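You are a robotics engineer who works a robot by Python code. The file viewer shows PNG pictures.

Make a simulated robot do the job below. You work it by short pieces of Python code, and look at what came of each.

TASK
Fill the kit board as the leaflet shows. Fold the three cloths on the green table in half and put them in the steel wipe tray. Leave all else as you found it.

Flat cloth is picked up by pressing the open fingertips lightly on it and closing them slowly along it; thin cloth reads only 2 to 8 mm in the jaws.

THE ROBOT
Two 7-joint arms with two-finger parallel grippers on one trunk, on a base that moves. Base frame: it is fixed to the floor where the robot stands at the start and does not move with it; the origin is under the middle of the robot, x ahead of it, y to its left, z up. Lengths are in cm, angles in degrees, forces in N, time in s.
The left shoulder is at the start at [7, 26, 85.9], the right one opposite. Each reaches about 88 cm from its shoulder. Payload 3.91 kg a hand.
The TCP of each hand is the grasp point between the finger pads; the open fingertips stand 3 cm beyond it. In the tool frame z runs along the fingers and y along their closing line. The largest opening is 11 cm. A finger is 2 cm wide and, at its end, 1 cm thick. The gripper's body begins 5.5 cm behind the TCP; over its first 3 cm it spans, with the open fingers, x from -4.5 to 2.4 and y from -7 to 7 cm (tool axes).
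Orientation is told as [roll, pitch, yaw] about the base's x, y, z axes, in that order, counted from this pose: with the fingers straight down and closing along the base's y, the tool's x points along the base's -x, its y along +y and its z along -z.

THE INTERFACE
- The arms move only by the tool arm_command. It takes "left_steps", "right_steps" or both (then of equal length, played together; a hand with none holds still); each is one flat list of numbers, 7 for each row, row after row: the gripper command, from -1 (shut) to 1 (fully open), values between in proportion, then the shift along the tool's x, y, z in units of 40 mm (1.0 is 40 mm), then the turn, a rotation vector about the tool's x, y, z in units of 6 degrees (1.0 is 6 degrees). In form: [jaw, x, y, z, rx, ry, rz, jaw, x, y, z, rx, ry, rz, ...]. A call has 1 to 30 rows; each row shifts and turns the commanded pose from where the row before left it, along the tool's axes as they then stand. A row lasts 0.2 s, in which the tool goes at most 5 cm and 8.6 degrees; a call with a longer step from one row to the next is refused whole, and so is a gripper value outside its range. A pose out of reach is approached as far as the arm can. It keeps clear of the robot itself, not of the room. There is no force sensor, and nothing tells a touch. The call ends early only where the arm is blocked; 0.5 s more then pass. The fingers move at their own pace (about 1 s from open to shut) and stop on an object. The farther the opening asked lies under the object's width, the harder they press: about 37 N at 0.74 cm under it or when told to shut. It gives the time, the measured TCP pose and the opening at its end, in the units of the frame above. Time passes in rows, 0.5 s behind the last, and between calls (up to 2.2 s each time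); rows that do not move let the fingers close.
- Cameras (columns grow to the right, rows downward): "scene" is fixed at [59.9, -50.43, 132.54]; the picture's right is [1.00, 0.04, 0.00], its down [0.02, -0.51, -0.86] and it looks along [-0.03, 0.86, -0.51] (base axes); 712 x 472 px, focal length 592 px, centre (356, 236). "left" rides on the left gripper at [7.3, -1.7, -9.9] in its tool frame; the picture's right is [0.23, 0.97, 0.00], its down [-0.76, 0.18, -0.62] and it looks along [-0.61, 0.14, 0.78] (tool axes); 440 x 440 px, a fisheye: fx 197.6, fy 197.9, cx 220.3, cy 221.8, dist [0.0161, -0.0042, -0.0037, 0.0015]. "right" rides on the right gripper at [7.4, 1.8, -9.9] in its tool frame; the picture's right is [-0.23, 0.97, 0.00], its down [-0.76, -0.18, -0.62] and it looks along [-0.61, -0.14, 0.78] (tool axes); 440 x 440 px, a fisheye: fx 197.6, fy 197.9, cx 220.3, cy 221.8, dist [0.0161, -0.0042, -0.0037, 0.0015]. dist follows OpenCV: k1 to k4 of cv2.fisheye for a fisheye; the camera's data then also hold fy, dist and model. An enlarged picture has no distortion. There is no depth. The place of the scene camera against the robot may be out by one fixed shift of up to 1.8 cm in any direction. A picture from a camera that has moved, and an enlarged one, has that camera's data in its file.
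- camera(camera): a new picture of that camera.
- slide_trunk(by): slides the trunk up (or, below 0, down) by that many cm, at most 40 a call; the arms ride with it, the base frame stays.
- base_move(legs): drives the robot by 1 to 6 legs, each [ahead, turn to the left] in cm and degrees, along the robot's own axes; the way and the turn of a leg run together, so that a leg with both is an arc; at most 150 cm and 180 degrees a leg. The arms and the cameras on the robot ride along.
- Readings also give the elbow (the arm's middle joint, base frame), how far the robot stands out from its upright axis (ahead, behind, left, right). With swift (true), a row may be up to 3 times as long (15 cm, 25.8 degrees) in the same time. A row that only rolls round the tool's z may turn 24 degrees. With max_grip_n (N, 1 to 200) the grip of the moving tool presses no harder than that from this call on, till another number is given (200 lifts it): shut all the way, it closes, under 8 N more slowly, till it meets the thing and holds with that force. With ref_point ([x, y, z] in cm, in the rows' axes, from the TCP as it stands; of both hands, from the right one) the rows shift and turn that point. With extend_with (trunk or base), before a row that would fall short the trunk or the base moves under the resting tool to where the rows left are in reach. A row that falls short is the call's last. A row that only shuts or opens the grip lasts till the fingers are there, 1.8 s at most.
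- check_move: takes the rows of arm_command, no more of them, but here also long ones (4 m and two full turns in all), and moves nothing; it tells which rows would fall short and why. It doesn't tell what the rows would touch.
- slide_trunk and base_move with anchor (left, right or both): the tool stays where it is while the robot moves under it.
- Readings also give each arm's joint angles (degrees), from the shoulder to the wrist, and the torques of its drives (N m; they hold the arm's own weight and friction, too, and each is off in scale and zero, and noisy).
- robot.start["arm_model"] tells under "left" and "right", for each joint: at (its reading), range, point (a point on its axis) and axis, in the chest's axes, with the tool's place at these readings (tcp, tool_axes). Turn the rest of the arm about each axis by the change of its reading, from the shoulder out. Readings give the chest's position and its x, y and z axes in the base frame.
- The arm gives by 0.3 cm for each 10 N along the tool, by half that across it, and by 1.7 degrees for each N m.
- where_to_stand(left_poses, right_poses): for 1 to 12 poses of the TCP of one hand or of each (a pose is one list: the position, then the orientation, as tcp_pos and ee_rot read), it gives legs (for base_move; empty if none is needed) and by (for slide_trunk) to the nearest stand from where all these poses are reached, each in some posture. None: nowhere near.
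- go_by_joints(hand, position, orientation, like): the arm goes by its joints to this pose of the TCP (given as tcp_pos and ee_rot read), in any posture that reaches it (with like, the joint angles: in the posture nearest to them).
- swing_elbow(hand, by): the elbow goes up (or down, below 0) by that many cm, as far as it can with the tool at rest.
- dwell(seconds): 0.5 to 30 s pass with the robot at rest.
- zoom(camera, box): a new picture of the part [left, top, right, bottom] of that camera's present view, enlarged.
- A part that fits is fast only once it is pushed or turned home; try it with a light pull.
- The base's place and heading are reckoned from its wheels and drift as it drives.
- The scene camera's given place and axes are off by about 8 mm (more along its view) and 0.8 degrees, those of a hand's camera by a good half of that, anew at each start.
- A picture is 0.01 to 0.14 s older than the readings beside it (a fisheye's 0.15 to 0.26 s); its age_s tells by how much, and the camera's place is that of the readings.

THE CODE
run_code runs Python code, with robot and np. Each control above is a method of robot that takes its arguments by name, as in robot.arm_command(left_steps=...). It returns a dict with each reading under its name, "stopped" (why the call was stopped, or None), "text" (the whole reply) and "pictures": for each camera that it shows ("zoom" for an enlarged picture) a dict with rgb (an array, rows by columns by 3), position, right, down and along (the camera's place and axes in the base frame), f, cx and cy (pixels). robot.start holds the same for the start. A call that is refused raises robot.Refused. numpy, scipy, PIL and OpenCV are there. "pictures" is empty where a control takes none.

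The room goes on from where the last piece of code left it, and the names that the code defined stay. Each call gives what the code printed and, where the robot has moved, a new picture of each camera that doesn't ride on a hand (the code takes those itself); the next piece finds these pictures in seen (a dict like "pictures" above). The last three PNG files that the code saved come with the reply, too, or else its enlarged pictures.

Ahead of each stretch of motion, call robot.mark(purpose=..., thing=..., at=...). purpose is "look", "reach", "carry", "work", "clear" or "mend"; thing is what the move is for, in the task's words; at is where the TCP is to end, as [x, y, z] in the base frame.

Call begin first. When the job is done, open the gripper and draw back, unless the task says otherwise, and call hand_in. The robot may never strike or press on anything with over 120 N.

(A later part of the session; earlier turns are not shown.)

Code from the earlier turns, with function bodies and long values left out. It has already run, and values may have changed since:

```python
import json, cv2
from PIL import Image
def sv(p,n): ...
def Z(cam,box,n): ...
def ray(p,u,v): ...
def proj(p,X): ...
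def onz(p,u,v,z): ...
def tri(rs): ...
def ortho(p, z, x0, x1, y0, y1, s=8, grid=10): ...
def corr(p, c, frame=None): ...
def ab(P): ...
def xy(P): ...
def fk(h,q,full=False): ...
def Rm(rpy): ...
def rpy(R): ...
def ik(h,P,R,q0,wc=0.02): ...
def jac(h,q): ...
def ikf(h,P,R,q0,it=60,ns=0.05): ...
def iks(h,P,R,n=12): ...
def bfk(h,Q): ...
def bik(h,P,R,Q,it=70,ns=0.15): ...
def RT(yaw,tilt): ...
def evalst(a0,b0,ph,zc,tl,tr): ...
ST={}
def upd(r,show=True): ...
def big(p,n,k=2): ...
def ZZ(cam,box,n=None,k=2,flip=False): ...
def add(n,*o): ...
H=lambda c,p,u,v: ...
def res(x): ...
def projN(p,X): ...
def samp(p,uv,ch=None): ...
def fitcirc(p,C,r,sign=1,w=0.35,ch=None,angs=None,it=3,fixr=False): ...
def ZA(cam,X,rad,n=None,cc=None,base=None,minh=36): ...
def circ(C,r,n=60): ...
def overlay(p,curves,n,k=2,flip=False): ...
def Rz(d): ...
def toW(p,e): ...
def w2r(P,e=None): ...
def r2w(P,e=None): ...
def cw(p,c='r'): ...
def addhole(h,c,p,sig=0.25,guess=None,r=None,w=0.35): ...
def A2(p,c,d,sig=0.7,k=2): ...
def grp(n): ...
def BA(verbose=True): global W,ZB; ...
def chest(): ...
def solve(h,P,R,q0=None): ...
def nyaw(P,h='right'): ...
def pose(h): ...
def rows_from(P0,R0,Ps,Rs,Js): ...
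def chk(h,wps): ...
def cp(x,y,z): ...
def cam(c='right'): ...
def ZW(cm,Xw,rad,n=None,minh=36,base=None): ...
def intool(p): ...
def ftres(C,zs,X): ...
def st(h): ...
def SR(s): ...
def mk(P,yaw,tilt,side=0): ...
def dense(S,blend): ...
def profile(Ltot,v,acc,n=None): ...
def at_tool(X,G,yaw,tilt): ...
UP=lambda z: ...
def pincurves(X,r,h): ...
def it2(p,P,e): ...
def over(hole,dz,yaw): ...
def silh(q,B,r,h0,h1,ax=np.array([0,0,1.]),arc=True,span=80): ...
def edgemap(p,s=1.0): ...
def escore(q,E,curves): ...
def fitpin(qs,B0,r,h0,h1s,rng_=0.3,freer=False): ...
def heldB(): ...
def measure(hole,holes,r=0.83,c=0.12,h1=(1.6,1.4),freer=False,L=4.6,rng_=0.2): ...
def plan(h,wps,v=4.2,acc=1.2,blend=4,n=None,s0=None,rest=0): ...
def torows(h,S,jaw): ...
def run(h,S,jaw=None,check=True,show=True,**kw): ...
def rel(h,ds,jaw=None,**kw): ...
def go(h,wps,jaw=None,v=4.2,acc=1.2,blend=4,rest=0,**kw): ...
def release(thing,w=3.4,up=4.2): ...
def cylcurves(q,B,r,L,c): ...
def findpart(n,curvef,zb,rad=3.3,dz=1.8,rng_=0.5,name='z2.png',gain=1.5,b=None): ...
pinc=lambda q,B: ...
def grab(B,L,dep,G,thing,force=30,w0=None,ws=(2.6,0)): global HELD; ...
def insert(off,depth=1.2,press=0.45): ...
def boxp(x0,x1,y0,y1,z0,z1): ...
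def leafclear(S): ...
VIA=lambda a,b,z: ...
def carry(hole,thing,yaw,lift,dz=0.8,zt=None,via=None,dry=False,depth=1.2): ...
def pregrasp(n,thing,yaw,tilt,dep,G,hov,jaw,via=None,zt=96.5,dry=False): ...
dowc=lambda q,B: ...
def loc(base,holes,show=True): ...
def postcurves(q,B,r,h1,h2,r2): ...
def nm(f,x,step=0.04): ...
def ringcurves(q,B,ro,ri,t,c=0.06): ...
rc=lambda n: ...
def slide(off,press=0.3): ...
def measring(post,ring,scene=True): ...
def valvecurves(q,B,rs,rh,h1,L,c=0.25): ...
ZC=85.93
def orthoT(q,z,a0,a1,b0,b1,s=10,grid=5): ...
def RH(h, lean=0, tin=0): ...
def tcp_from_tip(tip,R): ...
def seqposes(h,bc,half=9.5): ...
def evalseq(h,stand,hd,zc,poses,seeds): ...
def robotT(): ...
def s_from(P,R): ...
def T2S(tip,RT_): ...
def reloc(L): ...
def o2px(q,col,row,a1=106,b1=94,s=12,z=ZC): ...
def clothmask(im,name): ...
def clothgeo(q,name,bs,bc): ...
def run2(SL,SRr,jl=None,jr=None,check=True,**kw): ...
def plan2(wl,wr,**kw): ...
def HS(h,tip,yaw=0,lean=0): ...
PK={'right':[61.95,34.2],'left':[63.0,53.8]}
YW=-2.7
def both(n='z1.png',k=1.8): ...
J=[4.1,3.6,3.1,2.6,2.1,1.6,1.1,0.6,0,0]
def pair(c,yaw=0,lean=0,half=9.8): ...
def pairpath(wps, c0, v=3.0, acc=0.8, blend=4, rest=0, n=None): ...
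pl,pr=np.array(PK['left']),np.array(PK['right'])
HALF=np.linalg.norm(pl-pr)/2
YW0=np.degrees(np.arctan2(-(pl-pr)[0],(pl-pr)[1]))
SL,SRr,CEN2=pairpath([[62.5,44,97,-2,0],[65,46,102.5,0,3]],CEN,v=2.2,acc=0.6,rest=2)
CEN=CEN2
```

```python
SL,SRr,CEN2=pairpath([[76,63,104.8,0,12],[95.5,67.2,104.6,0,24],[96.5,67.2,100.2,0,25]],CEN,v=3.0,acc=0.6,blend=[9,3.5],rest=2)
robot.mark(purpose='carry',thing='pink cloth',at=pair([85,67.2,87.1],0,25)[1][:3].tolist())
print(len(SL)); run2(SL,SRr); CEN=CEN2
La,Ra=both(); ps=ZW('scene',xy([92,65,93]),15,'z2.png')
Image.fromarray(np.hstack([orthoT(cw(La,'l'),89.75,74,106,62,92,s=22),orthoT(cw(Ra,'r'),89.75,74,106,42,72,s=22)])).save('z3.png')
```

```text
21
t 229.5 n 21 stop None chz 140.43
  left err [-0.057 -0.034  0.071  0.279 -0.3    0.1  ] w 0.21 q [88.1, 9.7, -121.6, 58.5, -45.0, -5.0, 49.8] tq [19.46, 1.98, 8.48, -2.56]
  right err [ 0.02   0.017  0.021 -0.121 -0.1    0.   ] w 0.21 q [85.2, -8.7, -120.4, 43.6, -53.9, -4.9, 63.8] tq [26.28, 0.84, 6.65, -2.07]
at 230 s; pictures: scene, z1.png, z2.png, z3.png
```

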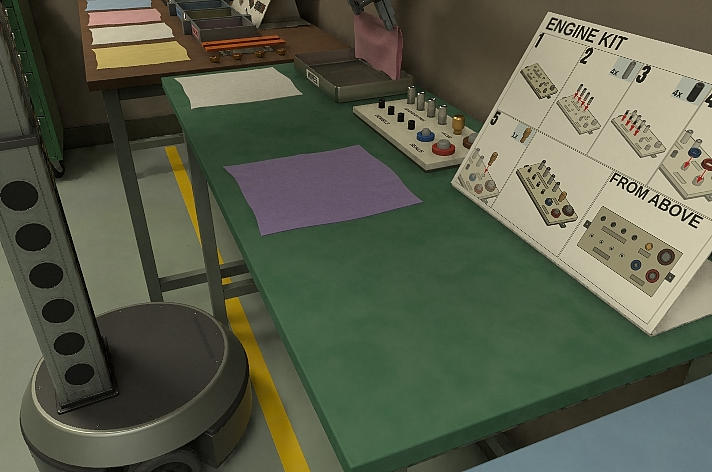

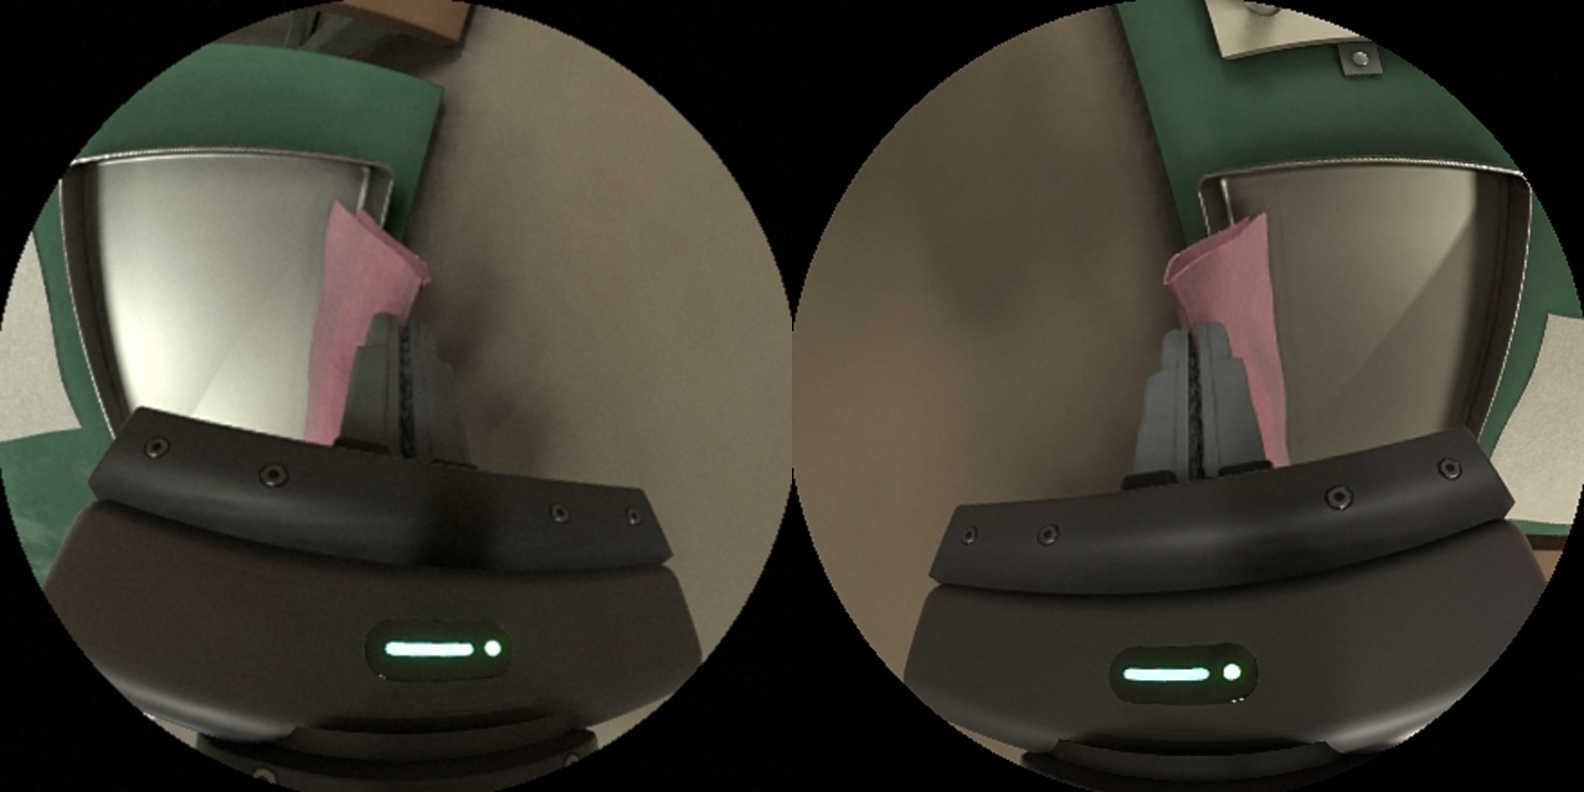

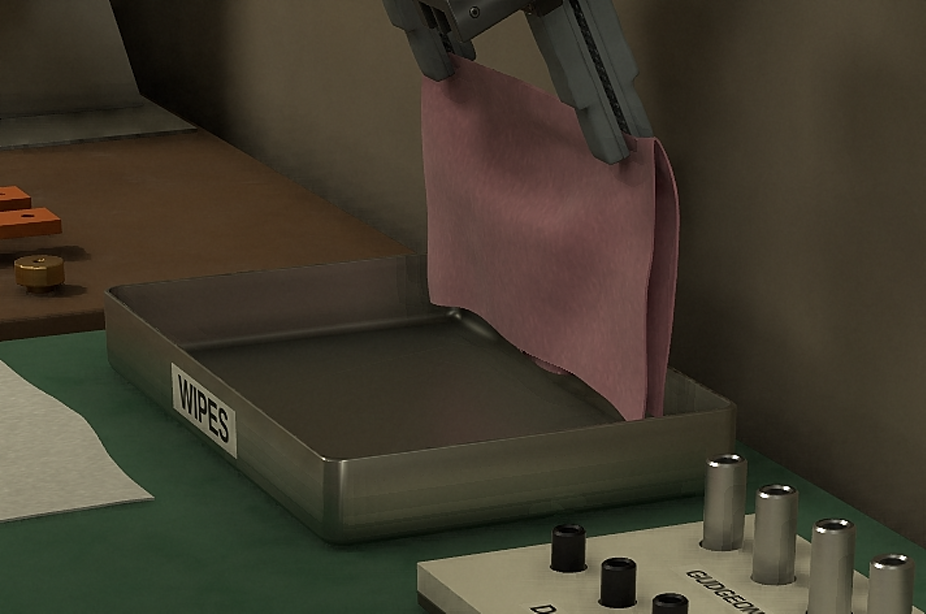

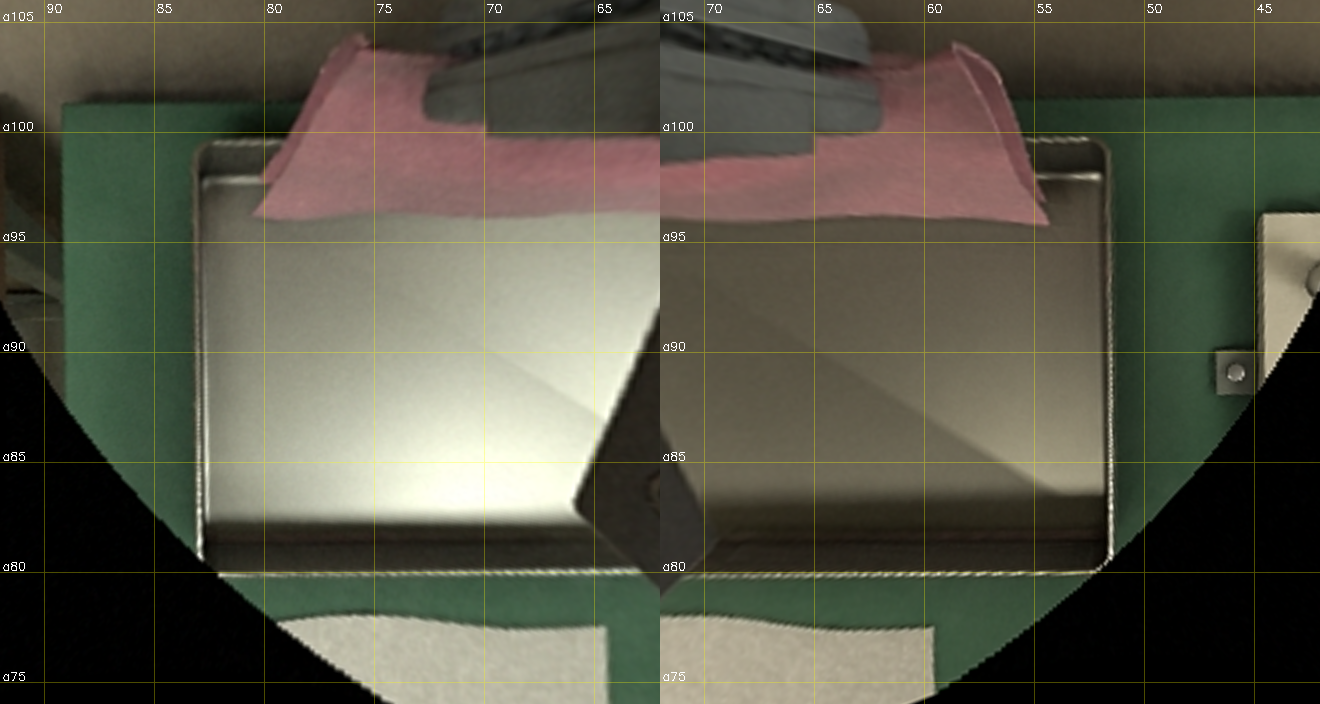

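```python
SL,SRr,CEN2=pairpath([[97.2,67.2,98.7,0,25],[95,67.2,97.0,0,25],[88.3,67.2,90.6,0,25],[84.6,67.2,87.3,0,25]],CEN,v=1.3,acc=0.5,blend=[0.8,2,2],rest=1)
print(len(SL)); run2(SL,SRr); CEN=CEN2
La,Ra=both(); ps=ZW('scene',xy([90,67,88]),12,'z2.png')
Image.fromarray(np.hstack([orthoT(cw(La,'l'),86.4,74,106,62,92,s=22),orthoT(cw(Ra,'r'),86.4,74,106,42,72,s=22)])).save('z3.png')
```

```text
18
t 234.0 n 18 stop None chz 140.44
  left err [-0.063 -0.032  0.051  0.379 -0.2    0.2  ] w 0.21 q [75.2, 17.4, -122.2, 77.1, -36.7, -27.1, 52.7] tq [17.69, 0.96, 9.03, 0.77]
  right err [-0.025 -0.021 -0.029 -0.121 -0.1    0.   ] w 0.21 q [72.9, -4.5, -120.9, 63.0, -50.0, -27.0, 74.7] tq [22.96, -1.11, 8.35, -0.61]
at 234 s; pictures: scene, z1.png, z2.png, z3.png
```

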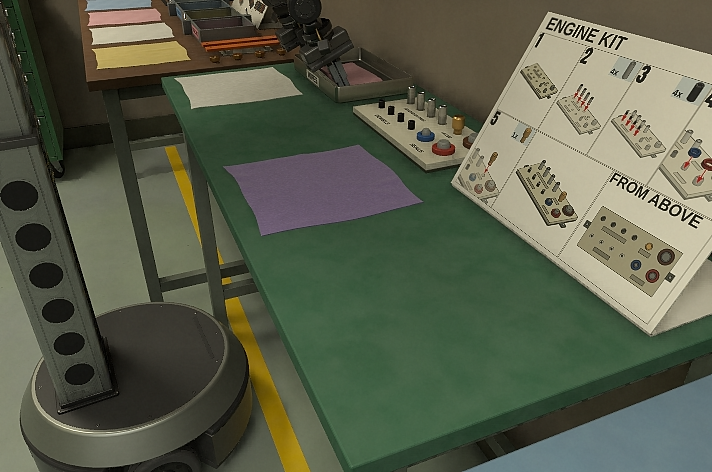

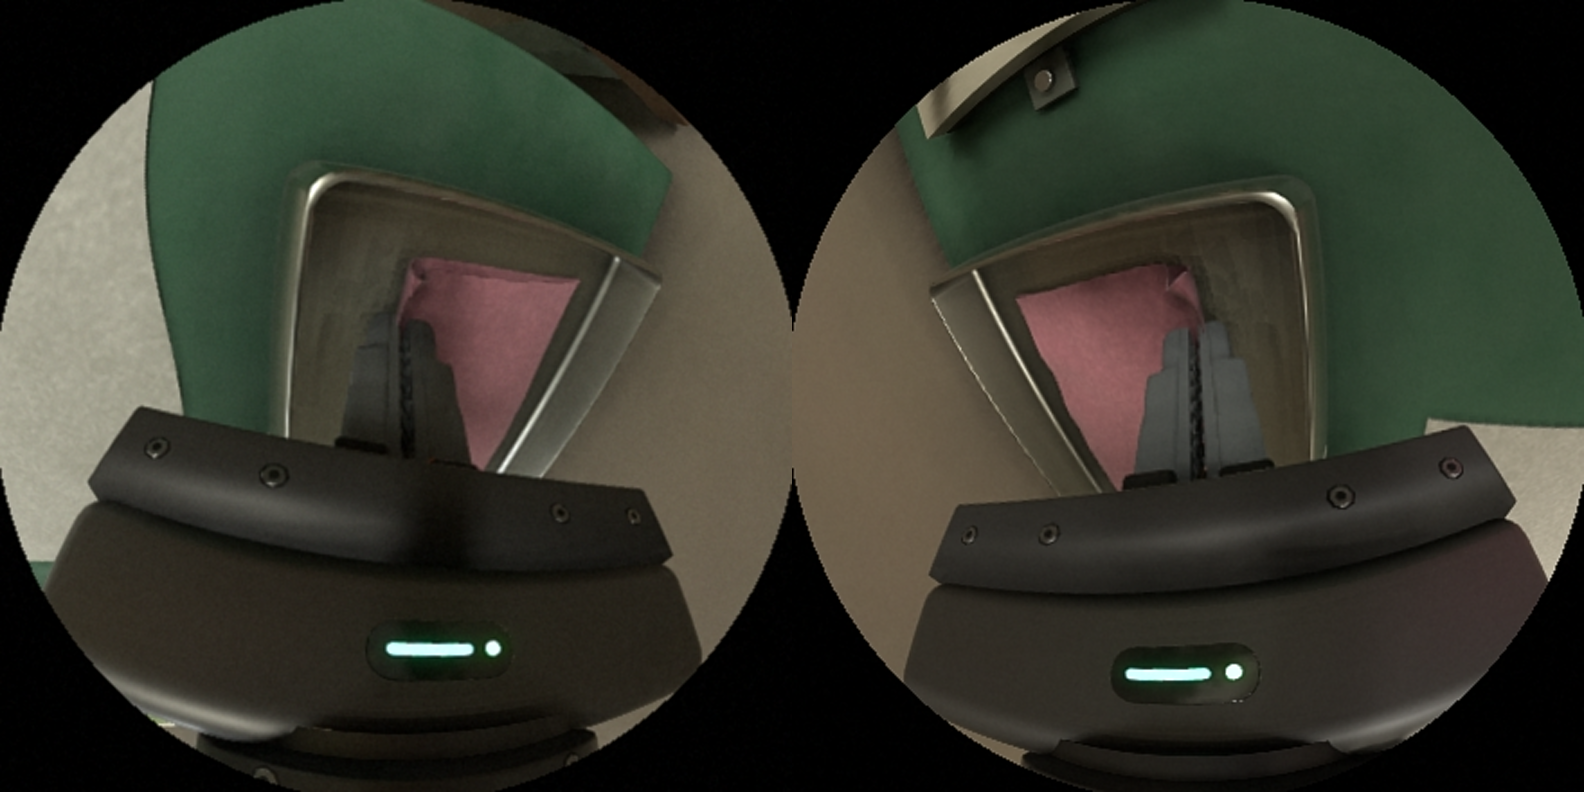

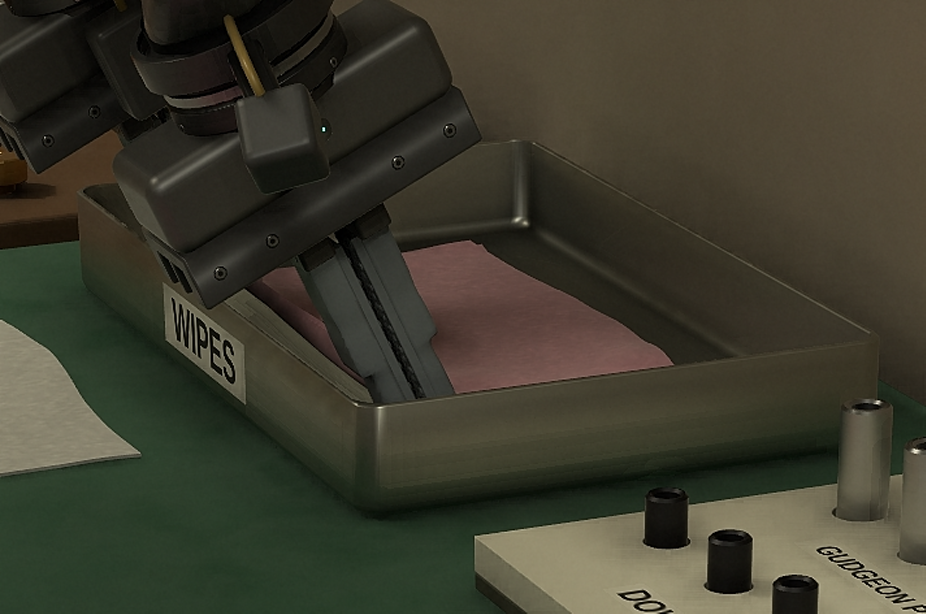

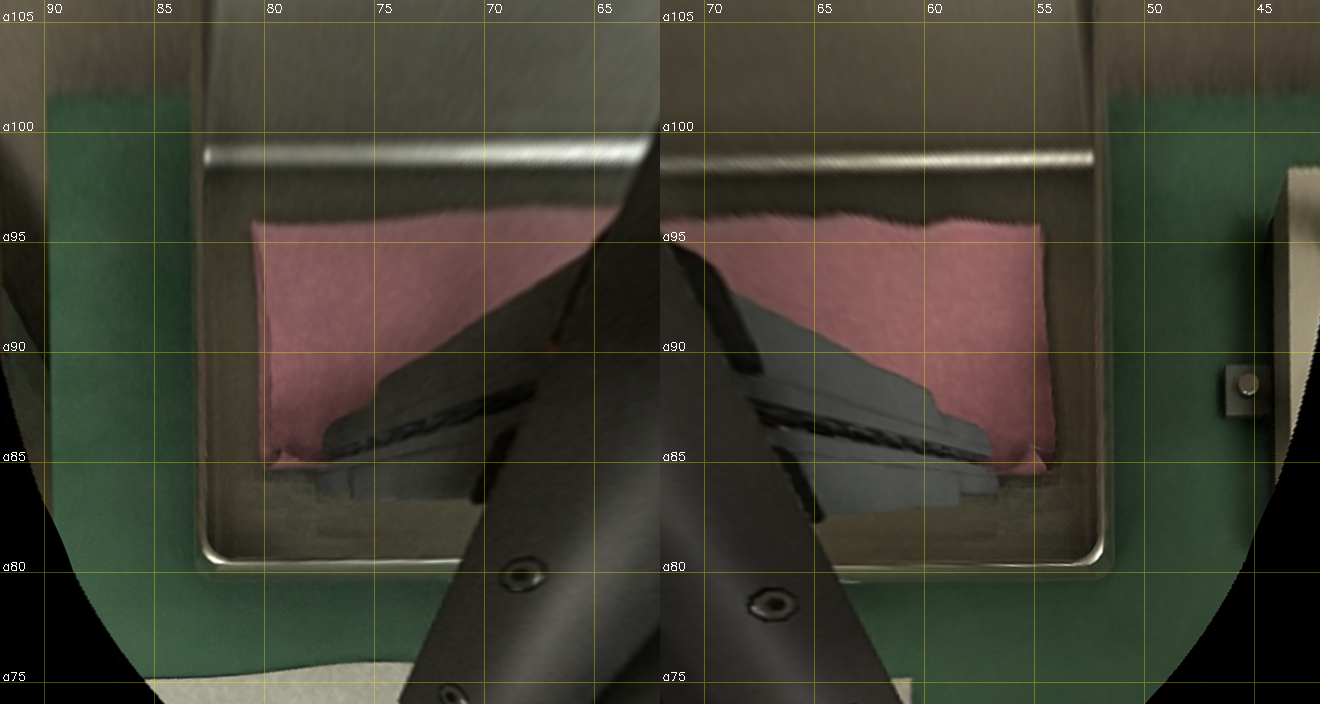

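```python
a=ZW('left',xy([85.3,78.5,87]),3.2,minh=25); b=ZW('right',xy([85.3,56,87]),3.2,minh=25)
Image.fromarray(np.hstack([cv2.resize(np.clip(p['rgb']*1.5,0,255).astype('u1'),None,fx=1.8,fy=1.8,interpolation=cv2.INTER_CUBIC) for p in(a,b)])).save('z1.png')
```

```text
at 234 s; pictures: z1.png
```

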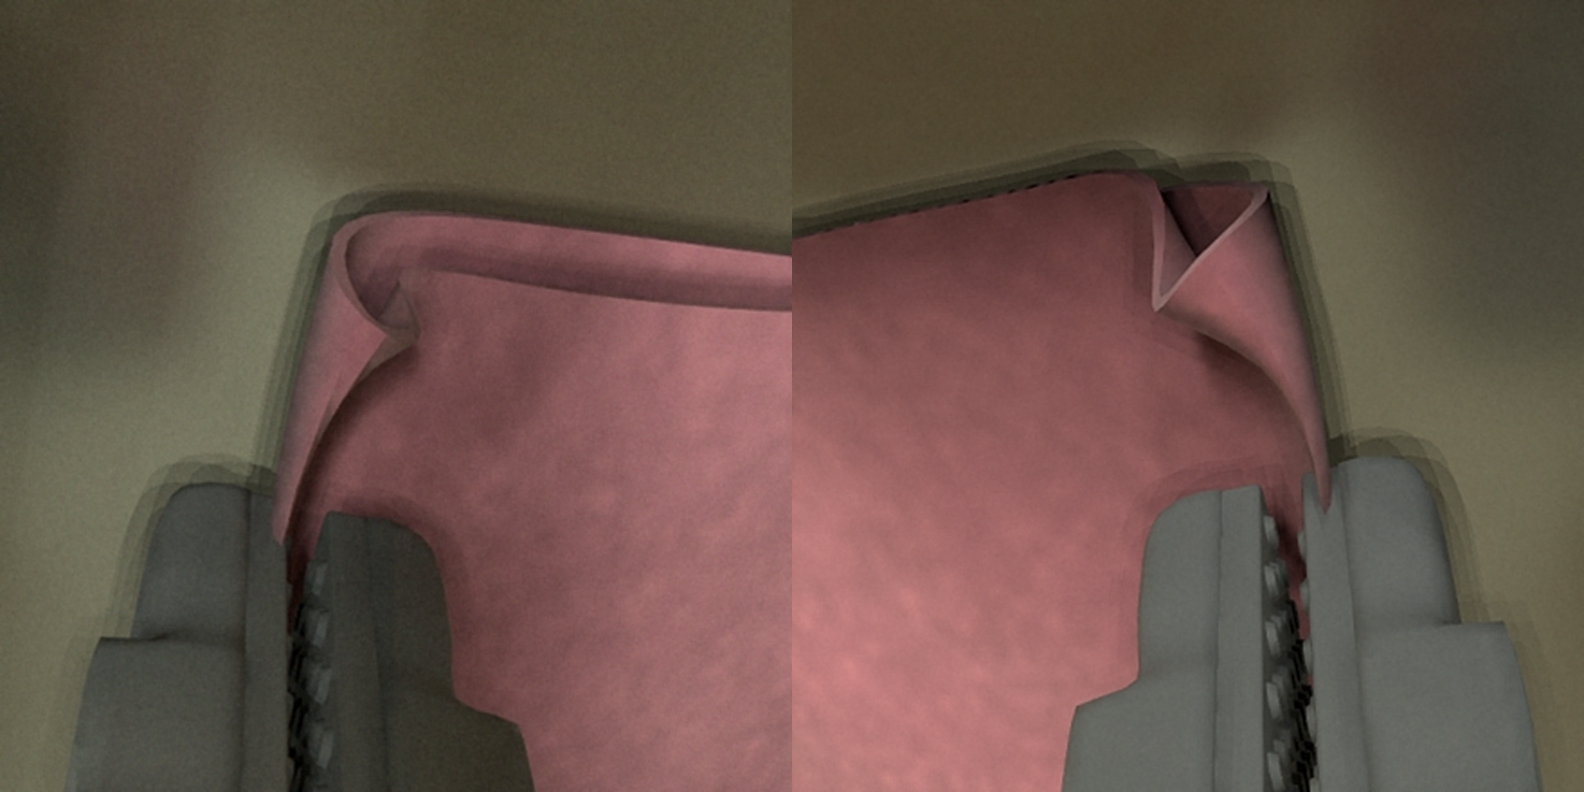

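```python
def pairs(L): P=[pair(s[:3],s[3],s[4],HALF) for s in L]; return np.array([p[0] for p in P]),np.array([p[1] for p in P])
def rimclear(s,w):
    da,dz=s[0]-80.2,89.75-s[2]; l=np.radians(s[4]); along=da*np.sin(l)+dz*np.cos(l); lat=da*np.cos(l)-dz*np.sin(l)
    return lat-w/2-(1.0 if along<2.3 else 1.5) if along>0 else 9
Lr=np.array([[84.55,67.2,87.3,0,25],[84.35,67.2,87.35,0,23],[83.9,67.2,87.55,0,19],[83.4,67.2,87.95,0,15],[82.95,67.2,88.7,0,12],[82.5,67.2,90.1,0,10],[81.9,67.2,92.2,0,8],[81.2,67.2,94.2,0,7],[80.7,67.2,95.3,0,6],[80.7,67.2,95.3,0,6]])
print([round(rimclear(s,1.2),2) for s in Lr])
SL,SRr=pairs(Lr); robot.mark(purpose='clear',thing='pink cloth',at=SRr[-1][:3].tolist())
run2(SL,SRr,1.2); CEN=Lr[-1]
def trayview():
    La,Ra=both(); ZW('scene',xy([90,67,88]),10,'z2.png')
    a=ZW('left',xy([90,73,87]),13,base=La); b=ZW('right',xy([90,61,87]),13,base=Ra)
    Image.fromarray(np.hstack([orthoT(cw(a,'l'),ZV,76,104,56,88,s=22),orthoT(cw(b,'r'),ZV,76,104,46,78,s=22)])).save('z3.png')
ZV=86.4; trayview()
```

```text
[np.float64(0.81), np.float64(0.78), np.float64(0.68), np.float64(0.53), np.float64(0.87), np.float64(0.73), 9, 9, 9, 9]
t 237.0 n 10 stop None chz 140.43
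  left err [-0.036  0.038  0.046  0.179  0.     0.2  ] w 1.21 q [84.6, 17.8, -115.2, 80.4, -59.5, -6.1, 58.7] tq [17.37, 0.76, 10.05, 0.22]
  right err [ 0.042 -0.05  -0.014 -0.021  0.    -0.3  ] w 1.21 q [81.7, -1.8, -111.4, 68.4, -65.9, -6.4, 76.5] tq [23.31, -1.19, 9.06, -0.67]
at 237 s; pictures: scene, z1.png, z2.png, z3.png
```

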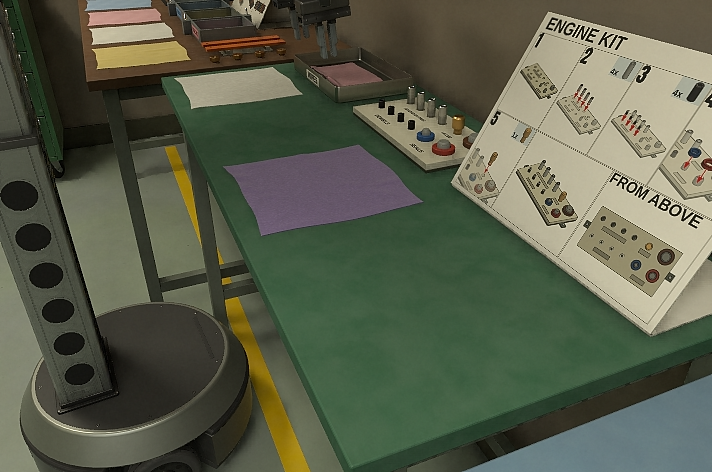

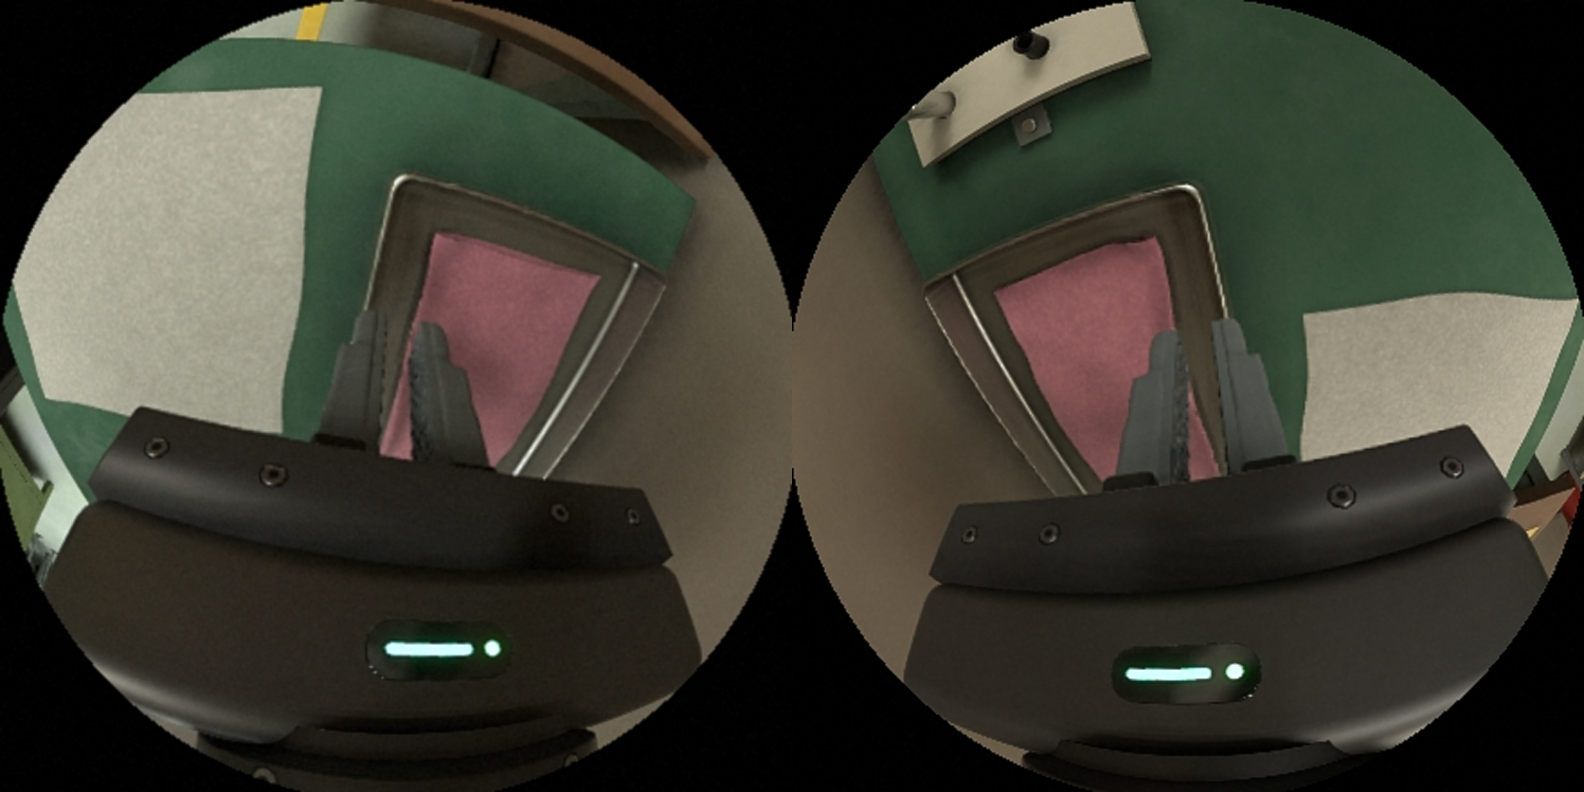

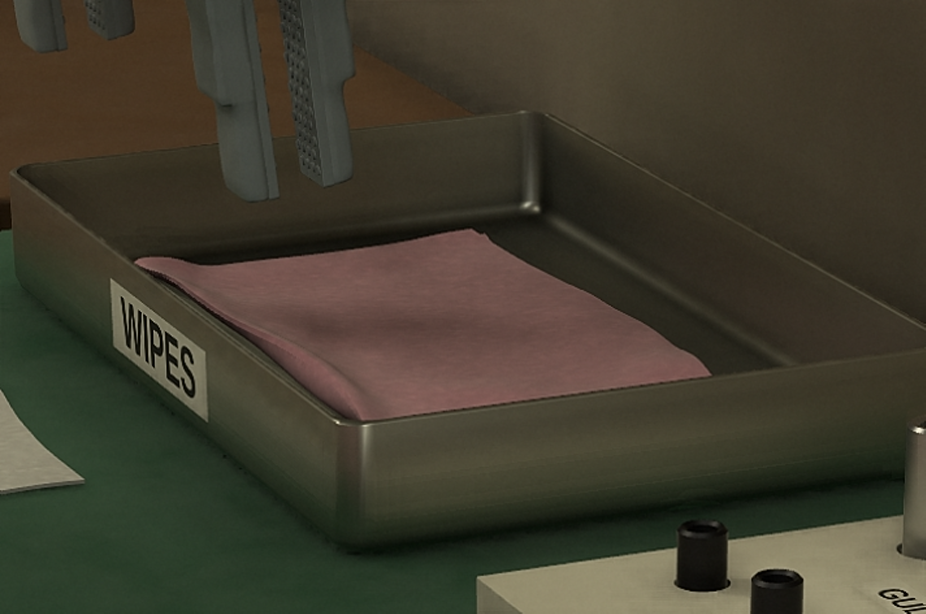

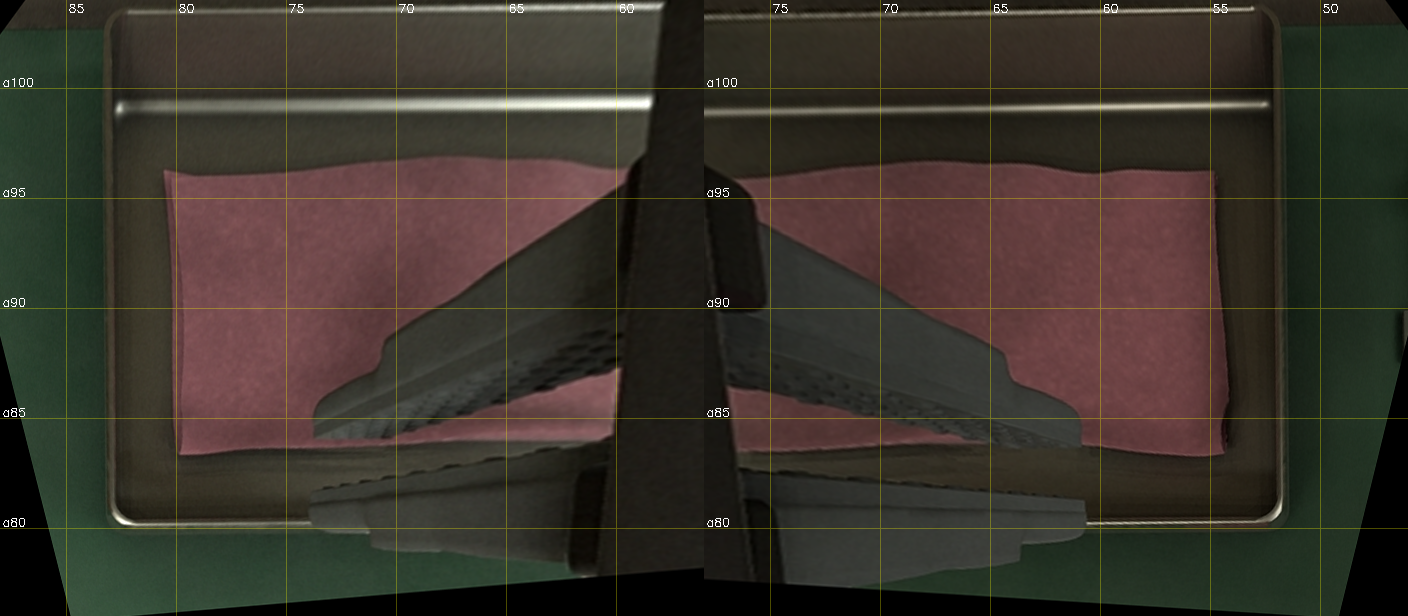

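```python
HALF=9.8
SL,SRr,CEN2=pairpath([[66,73,95,0,1],[62.35,74.0,91.5,0,0]],CEN,v=3.2,acc=0.8,blend=4,rest=1)
robot.mark(purpose='reach',thing='white cloth',at=pair([62.35,74,85.85])[1][:3].tolist())
run2(SL,SRr,4.5); CEN=CEN2
La,Ra=both()
def clothmask(im,name):
    h=cv2.cvtColor(im,cv2.COLOR_RGB2HSV).astype(int); H_,S_,V_=h[...,0],h[...,1],h[...,2]
    return {'pink':((H_>160)|(H_<8))&(S_>60),'purple':(H_>115)&(H_<150)&(S_>50),'white':(S_<70)&(V_>100)&(H_<45)}[name]
Image.fromarray(np.hstack([orthoT(cw(La,'l'),ZC,44,80,66,94,s=24),orthoT(cw(Ra,'r'),ZC,44,80,54,82,s=24)])).save('z3.png')
print(clothgeo(cw(La,'l'),'white',[86,84.5,83.8],74)); print(clothgeo(cw(Ra,'r'),'white',[62,63.5,64.2],74))
```

```text
t 239.6 n 12 stop None chz 140.46
  left err [-0.074 -0.049  0.08   0.179 -0.2    0.3  ] w 4.51 q [79.8, 35.1, -120.3, 112.9, -59.0, -21.6, 69.6] tq [13.87, 2.39, 8.9, 4.03]
  right err [-0.035  0.027 -0.07  -0.121  0.    -0.2  ] w 4.51 q [75.0, -11.8, -113.2, 85.1, -68.8, -13.2, 102.5] tq [19.5, -1.67, 10.02, 1.59]
([(86, np.float64(48.78), np.float64(74.89), np.float64(61.83)), (84.5, np.float64(49.06), np.float64(74.94), np.float64(62.0)), (83.8, np.float64(49.17), np.float64(74.94), np.float64(62.06))], (np.float64(70.83333333333333), np.float64(86.88888888888889)))
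([(62, np.float64(48.89), np.float64(75.06), np.float64(61.97)), (63.5, np.float64(49.0), np.float64(75.0), np.float64(62.0)), (64.2, np.float64(49.06), np.float64(74.94), np.float64(62.0))], (np.float64(60.611111111111114), np.float64(78.83333333333333)))
at 240 s; pictures: scene, z1.png, z3.png
```

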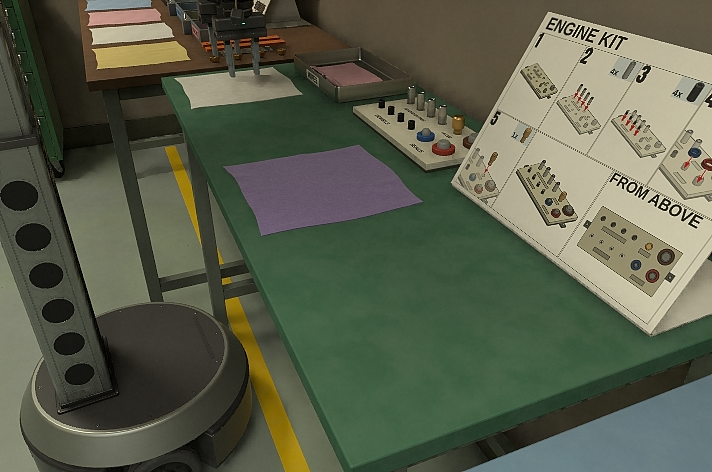

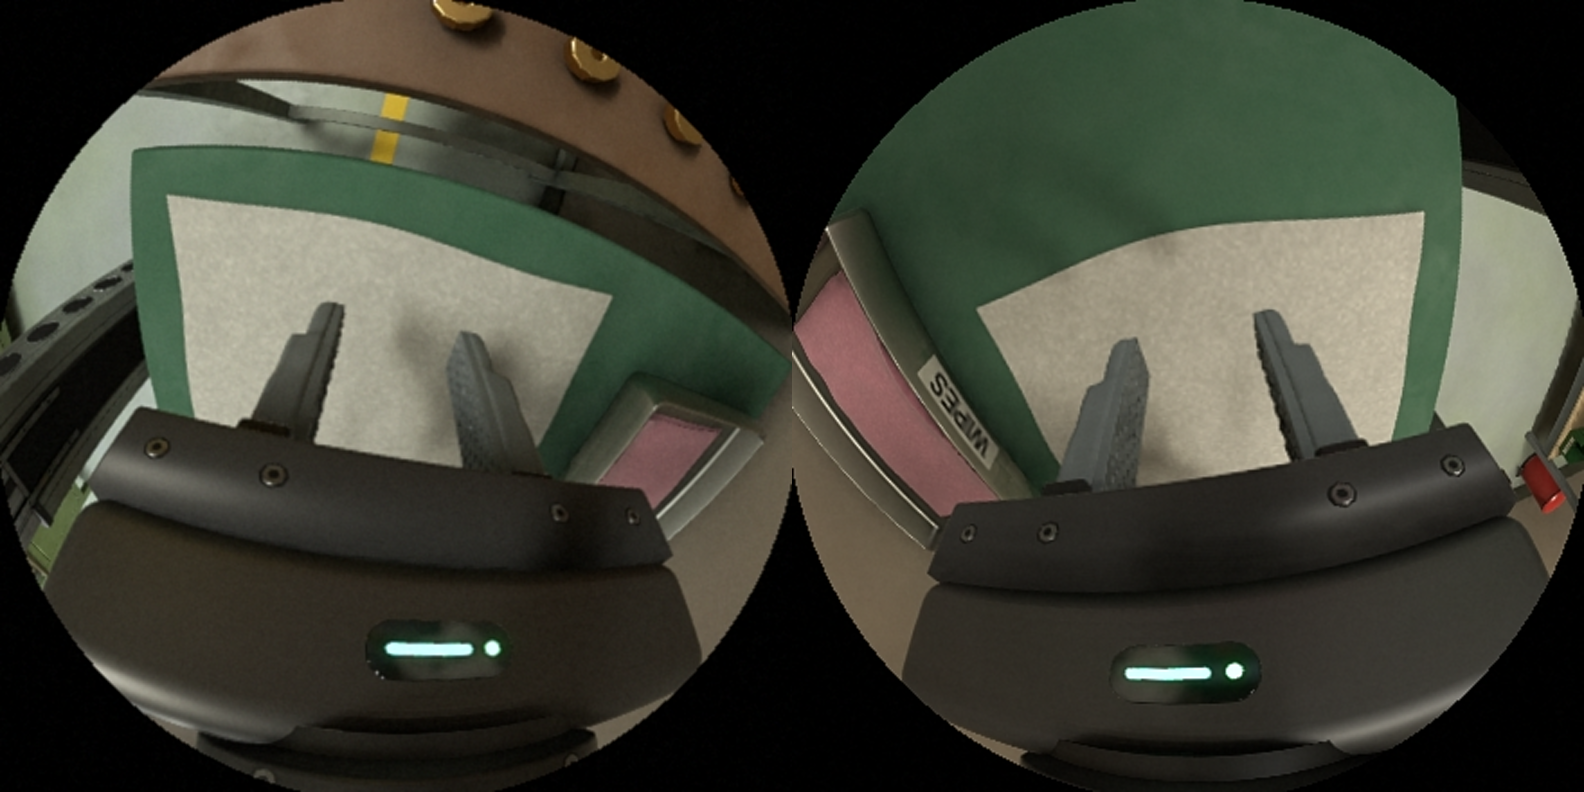

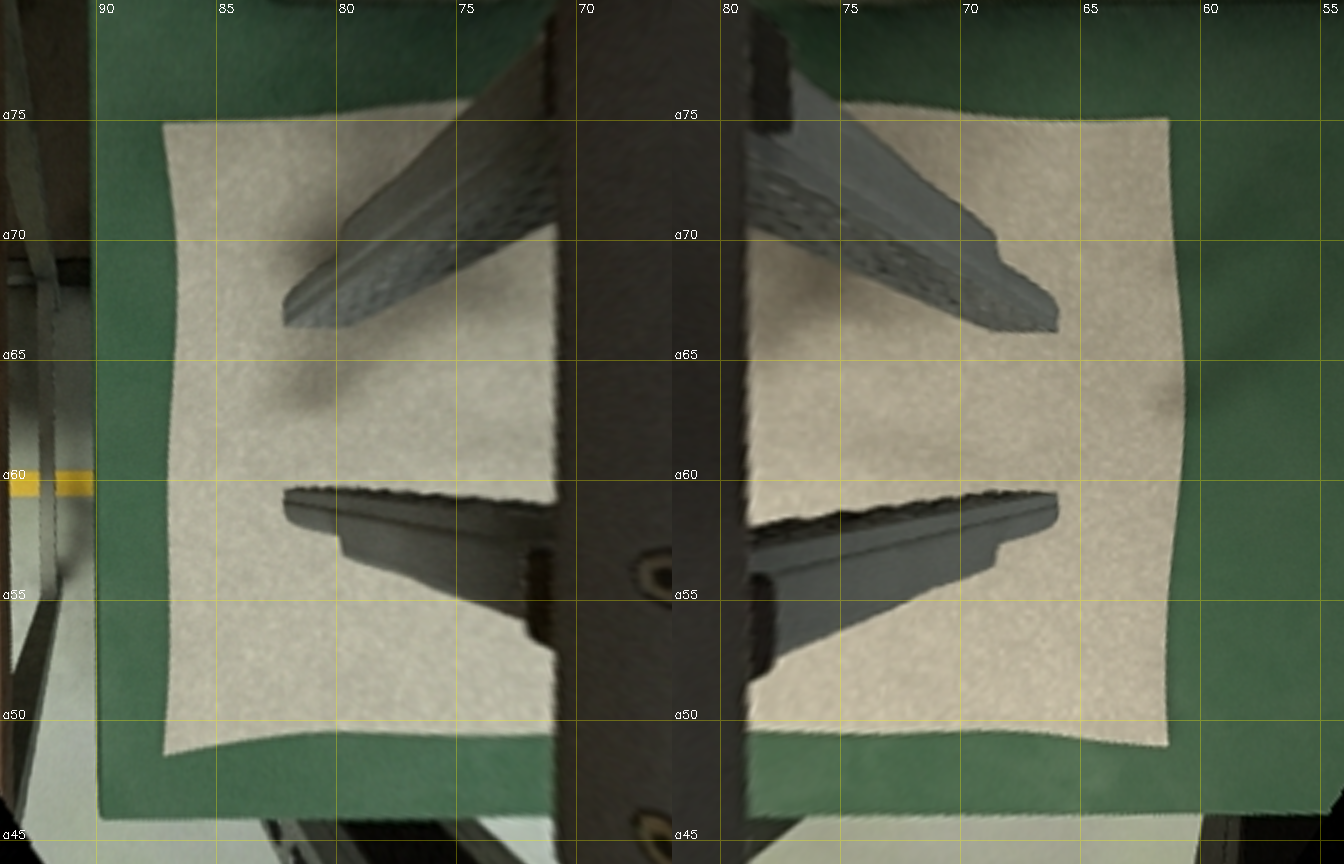

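```python
def pinch(c,yaw,thing):
    global CEN
    z0=CEN[2]; L=[np.r_[CEN[:2]+(np.array(c)-CEN[:2])*f,z,CEN[3]+(yaw-CEN[3])*f,0] for f,z in((0.4,z0-0.7),(0.8,z0-2.1),(1,0.5*(z0-2.1+86.8)),(1,86.8),(1,86.2),(1,85.8),(1,85.8))]
    J=[4.1,3.6,3.1,2.6,2.1,1.6,1.1,0.6,0,0]; J=[4.5]*len(L)+J; L+=[np.r_[c,85.85,yaw,0]]*10
    SL,SRr=pairs(L); robot.mark(purpose='reach',thing=thing,at=SRr[-1][:3].tolist()); run2(SL,SRr,J); CEN=L[-1]
pinch([62.07,74.0],0,'white cloth')
both(); ps=ZW('scene',xy([62,74,88]),13,'z2.png')
```

```text
t 245.5 n 17 stop None chz 140.59
  left err [-0.001 -0.11   0.29   0.279 -0.3    0.4  ] w 0.21 q [73.1, 33.2, -121.8, 104.7, -52.7, -23.9, 62.9] tq [11.9, 2.28, 6.7, 4.19]
  right err [-0.052  0.006  0.29  -0.121  0.1    0.1  ] w 0.21 q [68.9, -12.9, -116.9, 76.6, -63.9, -15.0, 95.9] tq [17.05, -2.51, 7.38, 0.56]
at 246 s; pictures: scene, z1.png, z2.png
```

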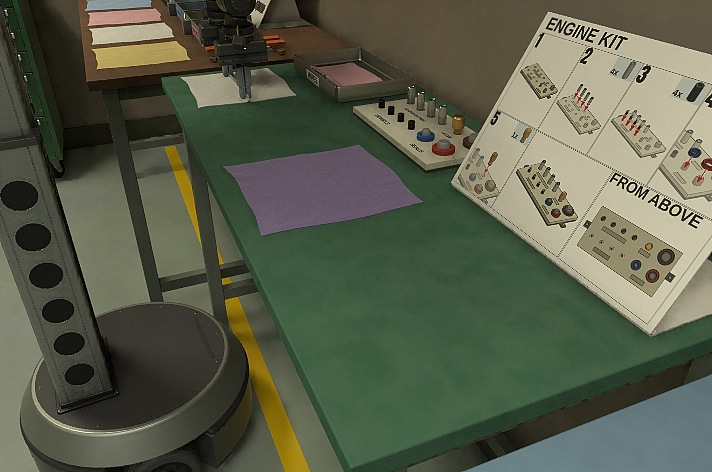

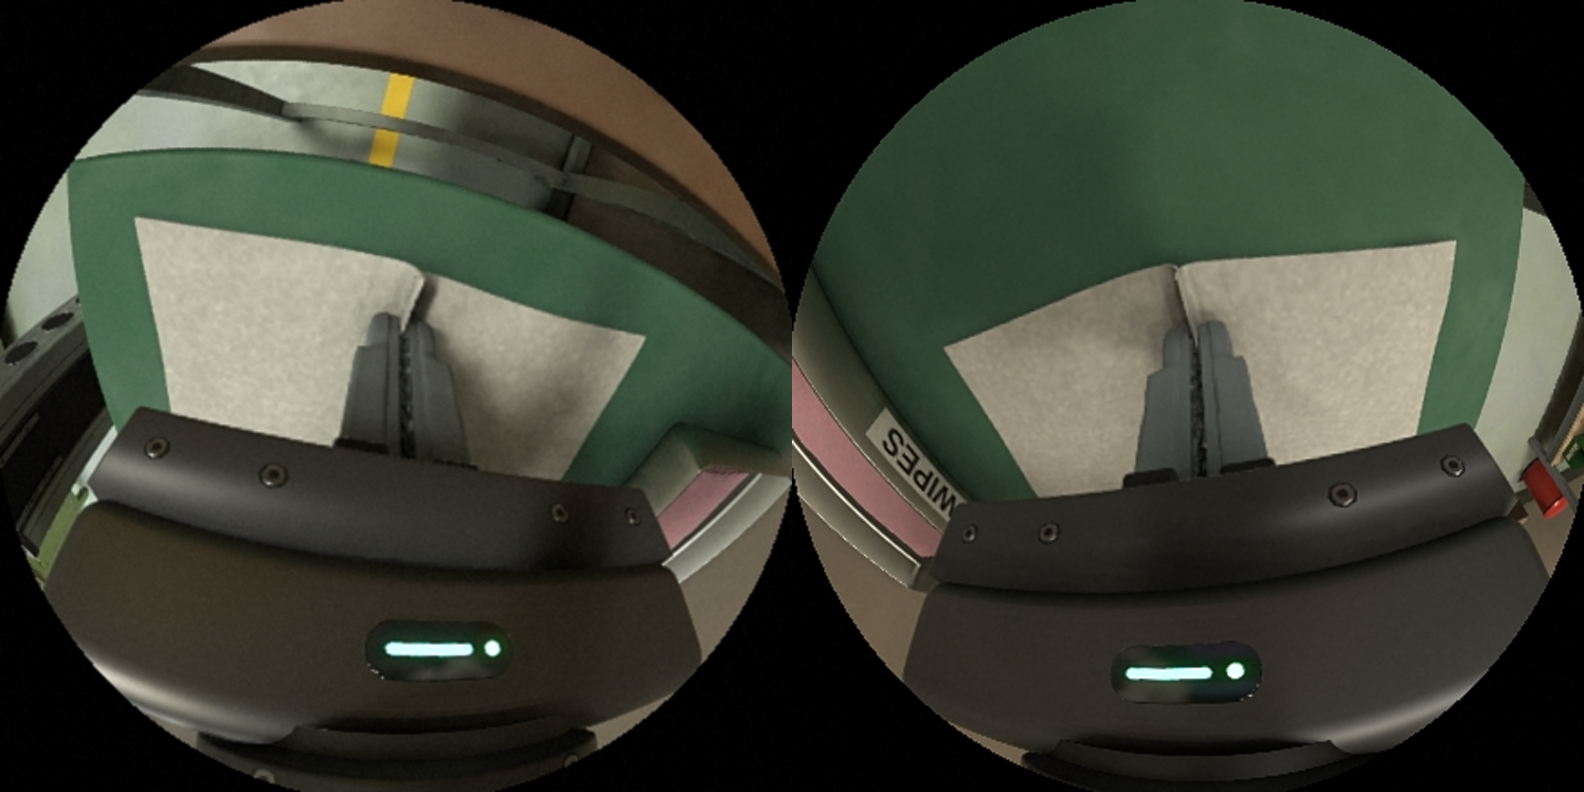

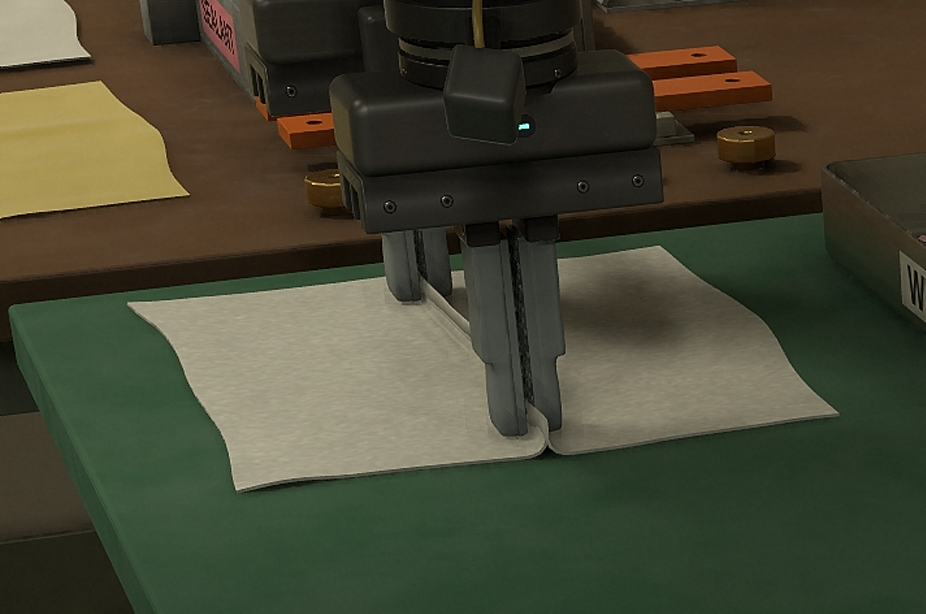

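```python
SL,SRr,CEN2=pairpath([[62.2,74,97,0,0],[64.5,72.5,102.5,0,3]],CEN,v=2.2,acc=0.6,rest=0)
robot.mark(purpose='work',thing='white cloth',at=SRr[-1][:3].tolist())
run2(SL,SRr); CEN=CEN2
ps=ZW('scene',xy([64,72,95]),14,'z1.png')
assert min(ST['left_width'],ST['right_width'])>0.12
SL,SRr,CEN2=pairpath([[76,68.5,104.8,0,12],[95.3,67.2,104.6,0,24],[96.1,67.2,100.6,0,25]],CEN,v=3.0,acc=0.6,blend=[9,3.5],rest=2)
robot.mark(purpose='carry',thing='white cloth',at=pair([85,67.2,88],0,25)[1][:3].tolist())
run2(SL,SRr); CEN=CEN2
La,Ra=cam('left'),cam('right'); ps=ZW('scene',xy([92,65,93]),15,'z2.png')
Image.fromarray(np.hstack([orthoT(cw(La,'l'),88.3,74,106,62,92,s=22),orthoT(cw(Ra,'r'),88.3,74,106,42,72,s=22)])).save('z3.png')
```

```text
t 248.4 n 12 stop None chz 140.5
  left err [-0.056 -0.057  0.034  0.179 -0.1   -0.1  ] w 0.21 q [93.5, 34.9, -115.9, 124.0, -67.9, -13.6, 81.6] tq [14.63, 0.24, 10.04, 2.46]
  right err [-0.026 -0.051 -0.006 -0.121 -0.2    0.   ] w 0.21 q [92.0, -9.6, -110.8, 99.9, -70.2, -4.3, 114.0] tq [19.25, 0.29, 9.3, -0.54]
t 252.8 n 19 stop None chz 140.48
  left err [-0.031 -0.022  0.081 -0.121 -0.1    0.1  ] w 0.21 q [86.9, 11.5, -116.5, 59.6, -47.6, -7.7, 46.7] tq [19.49, 1.7, 9.44, -1.34]
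  right err [ 0.038  0.005 -0.029  0.079  0.2   -0.2  ] w 0.21 q [86.4, -7.9, -121.6, 47.1, -53.3, -5.1, 66.2] tq [25.77, 0.32, 7.12, -2.37]
at 253 s; pictures: scene, z1.png, z2.png, z3.png
```

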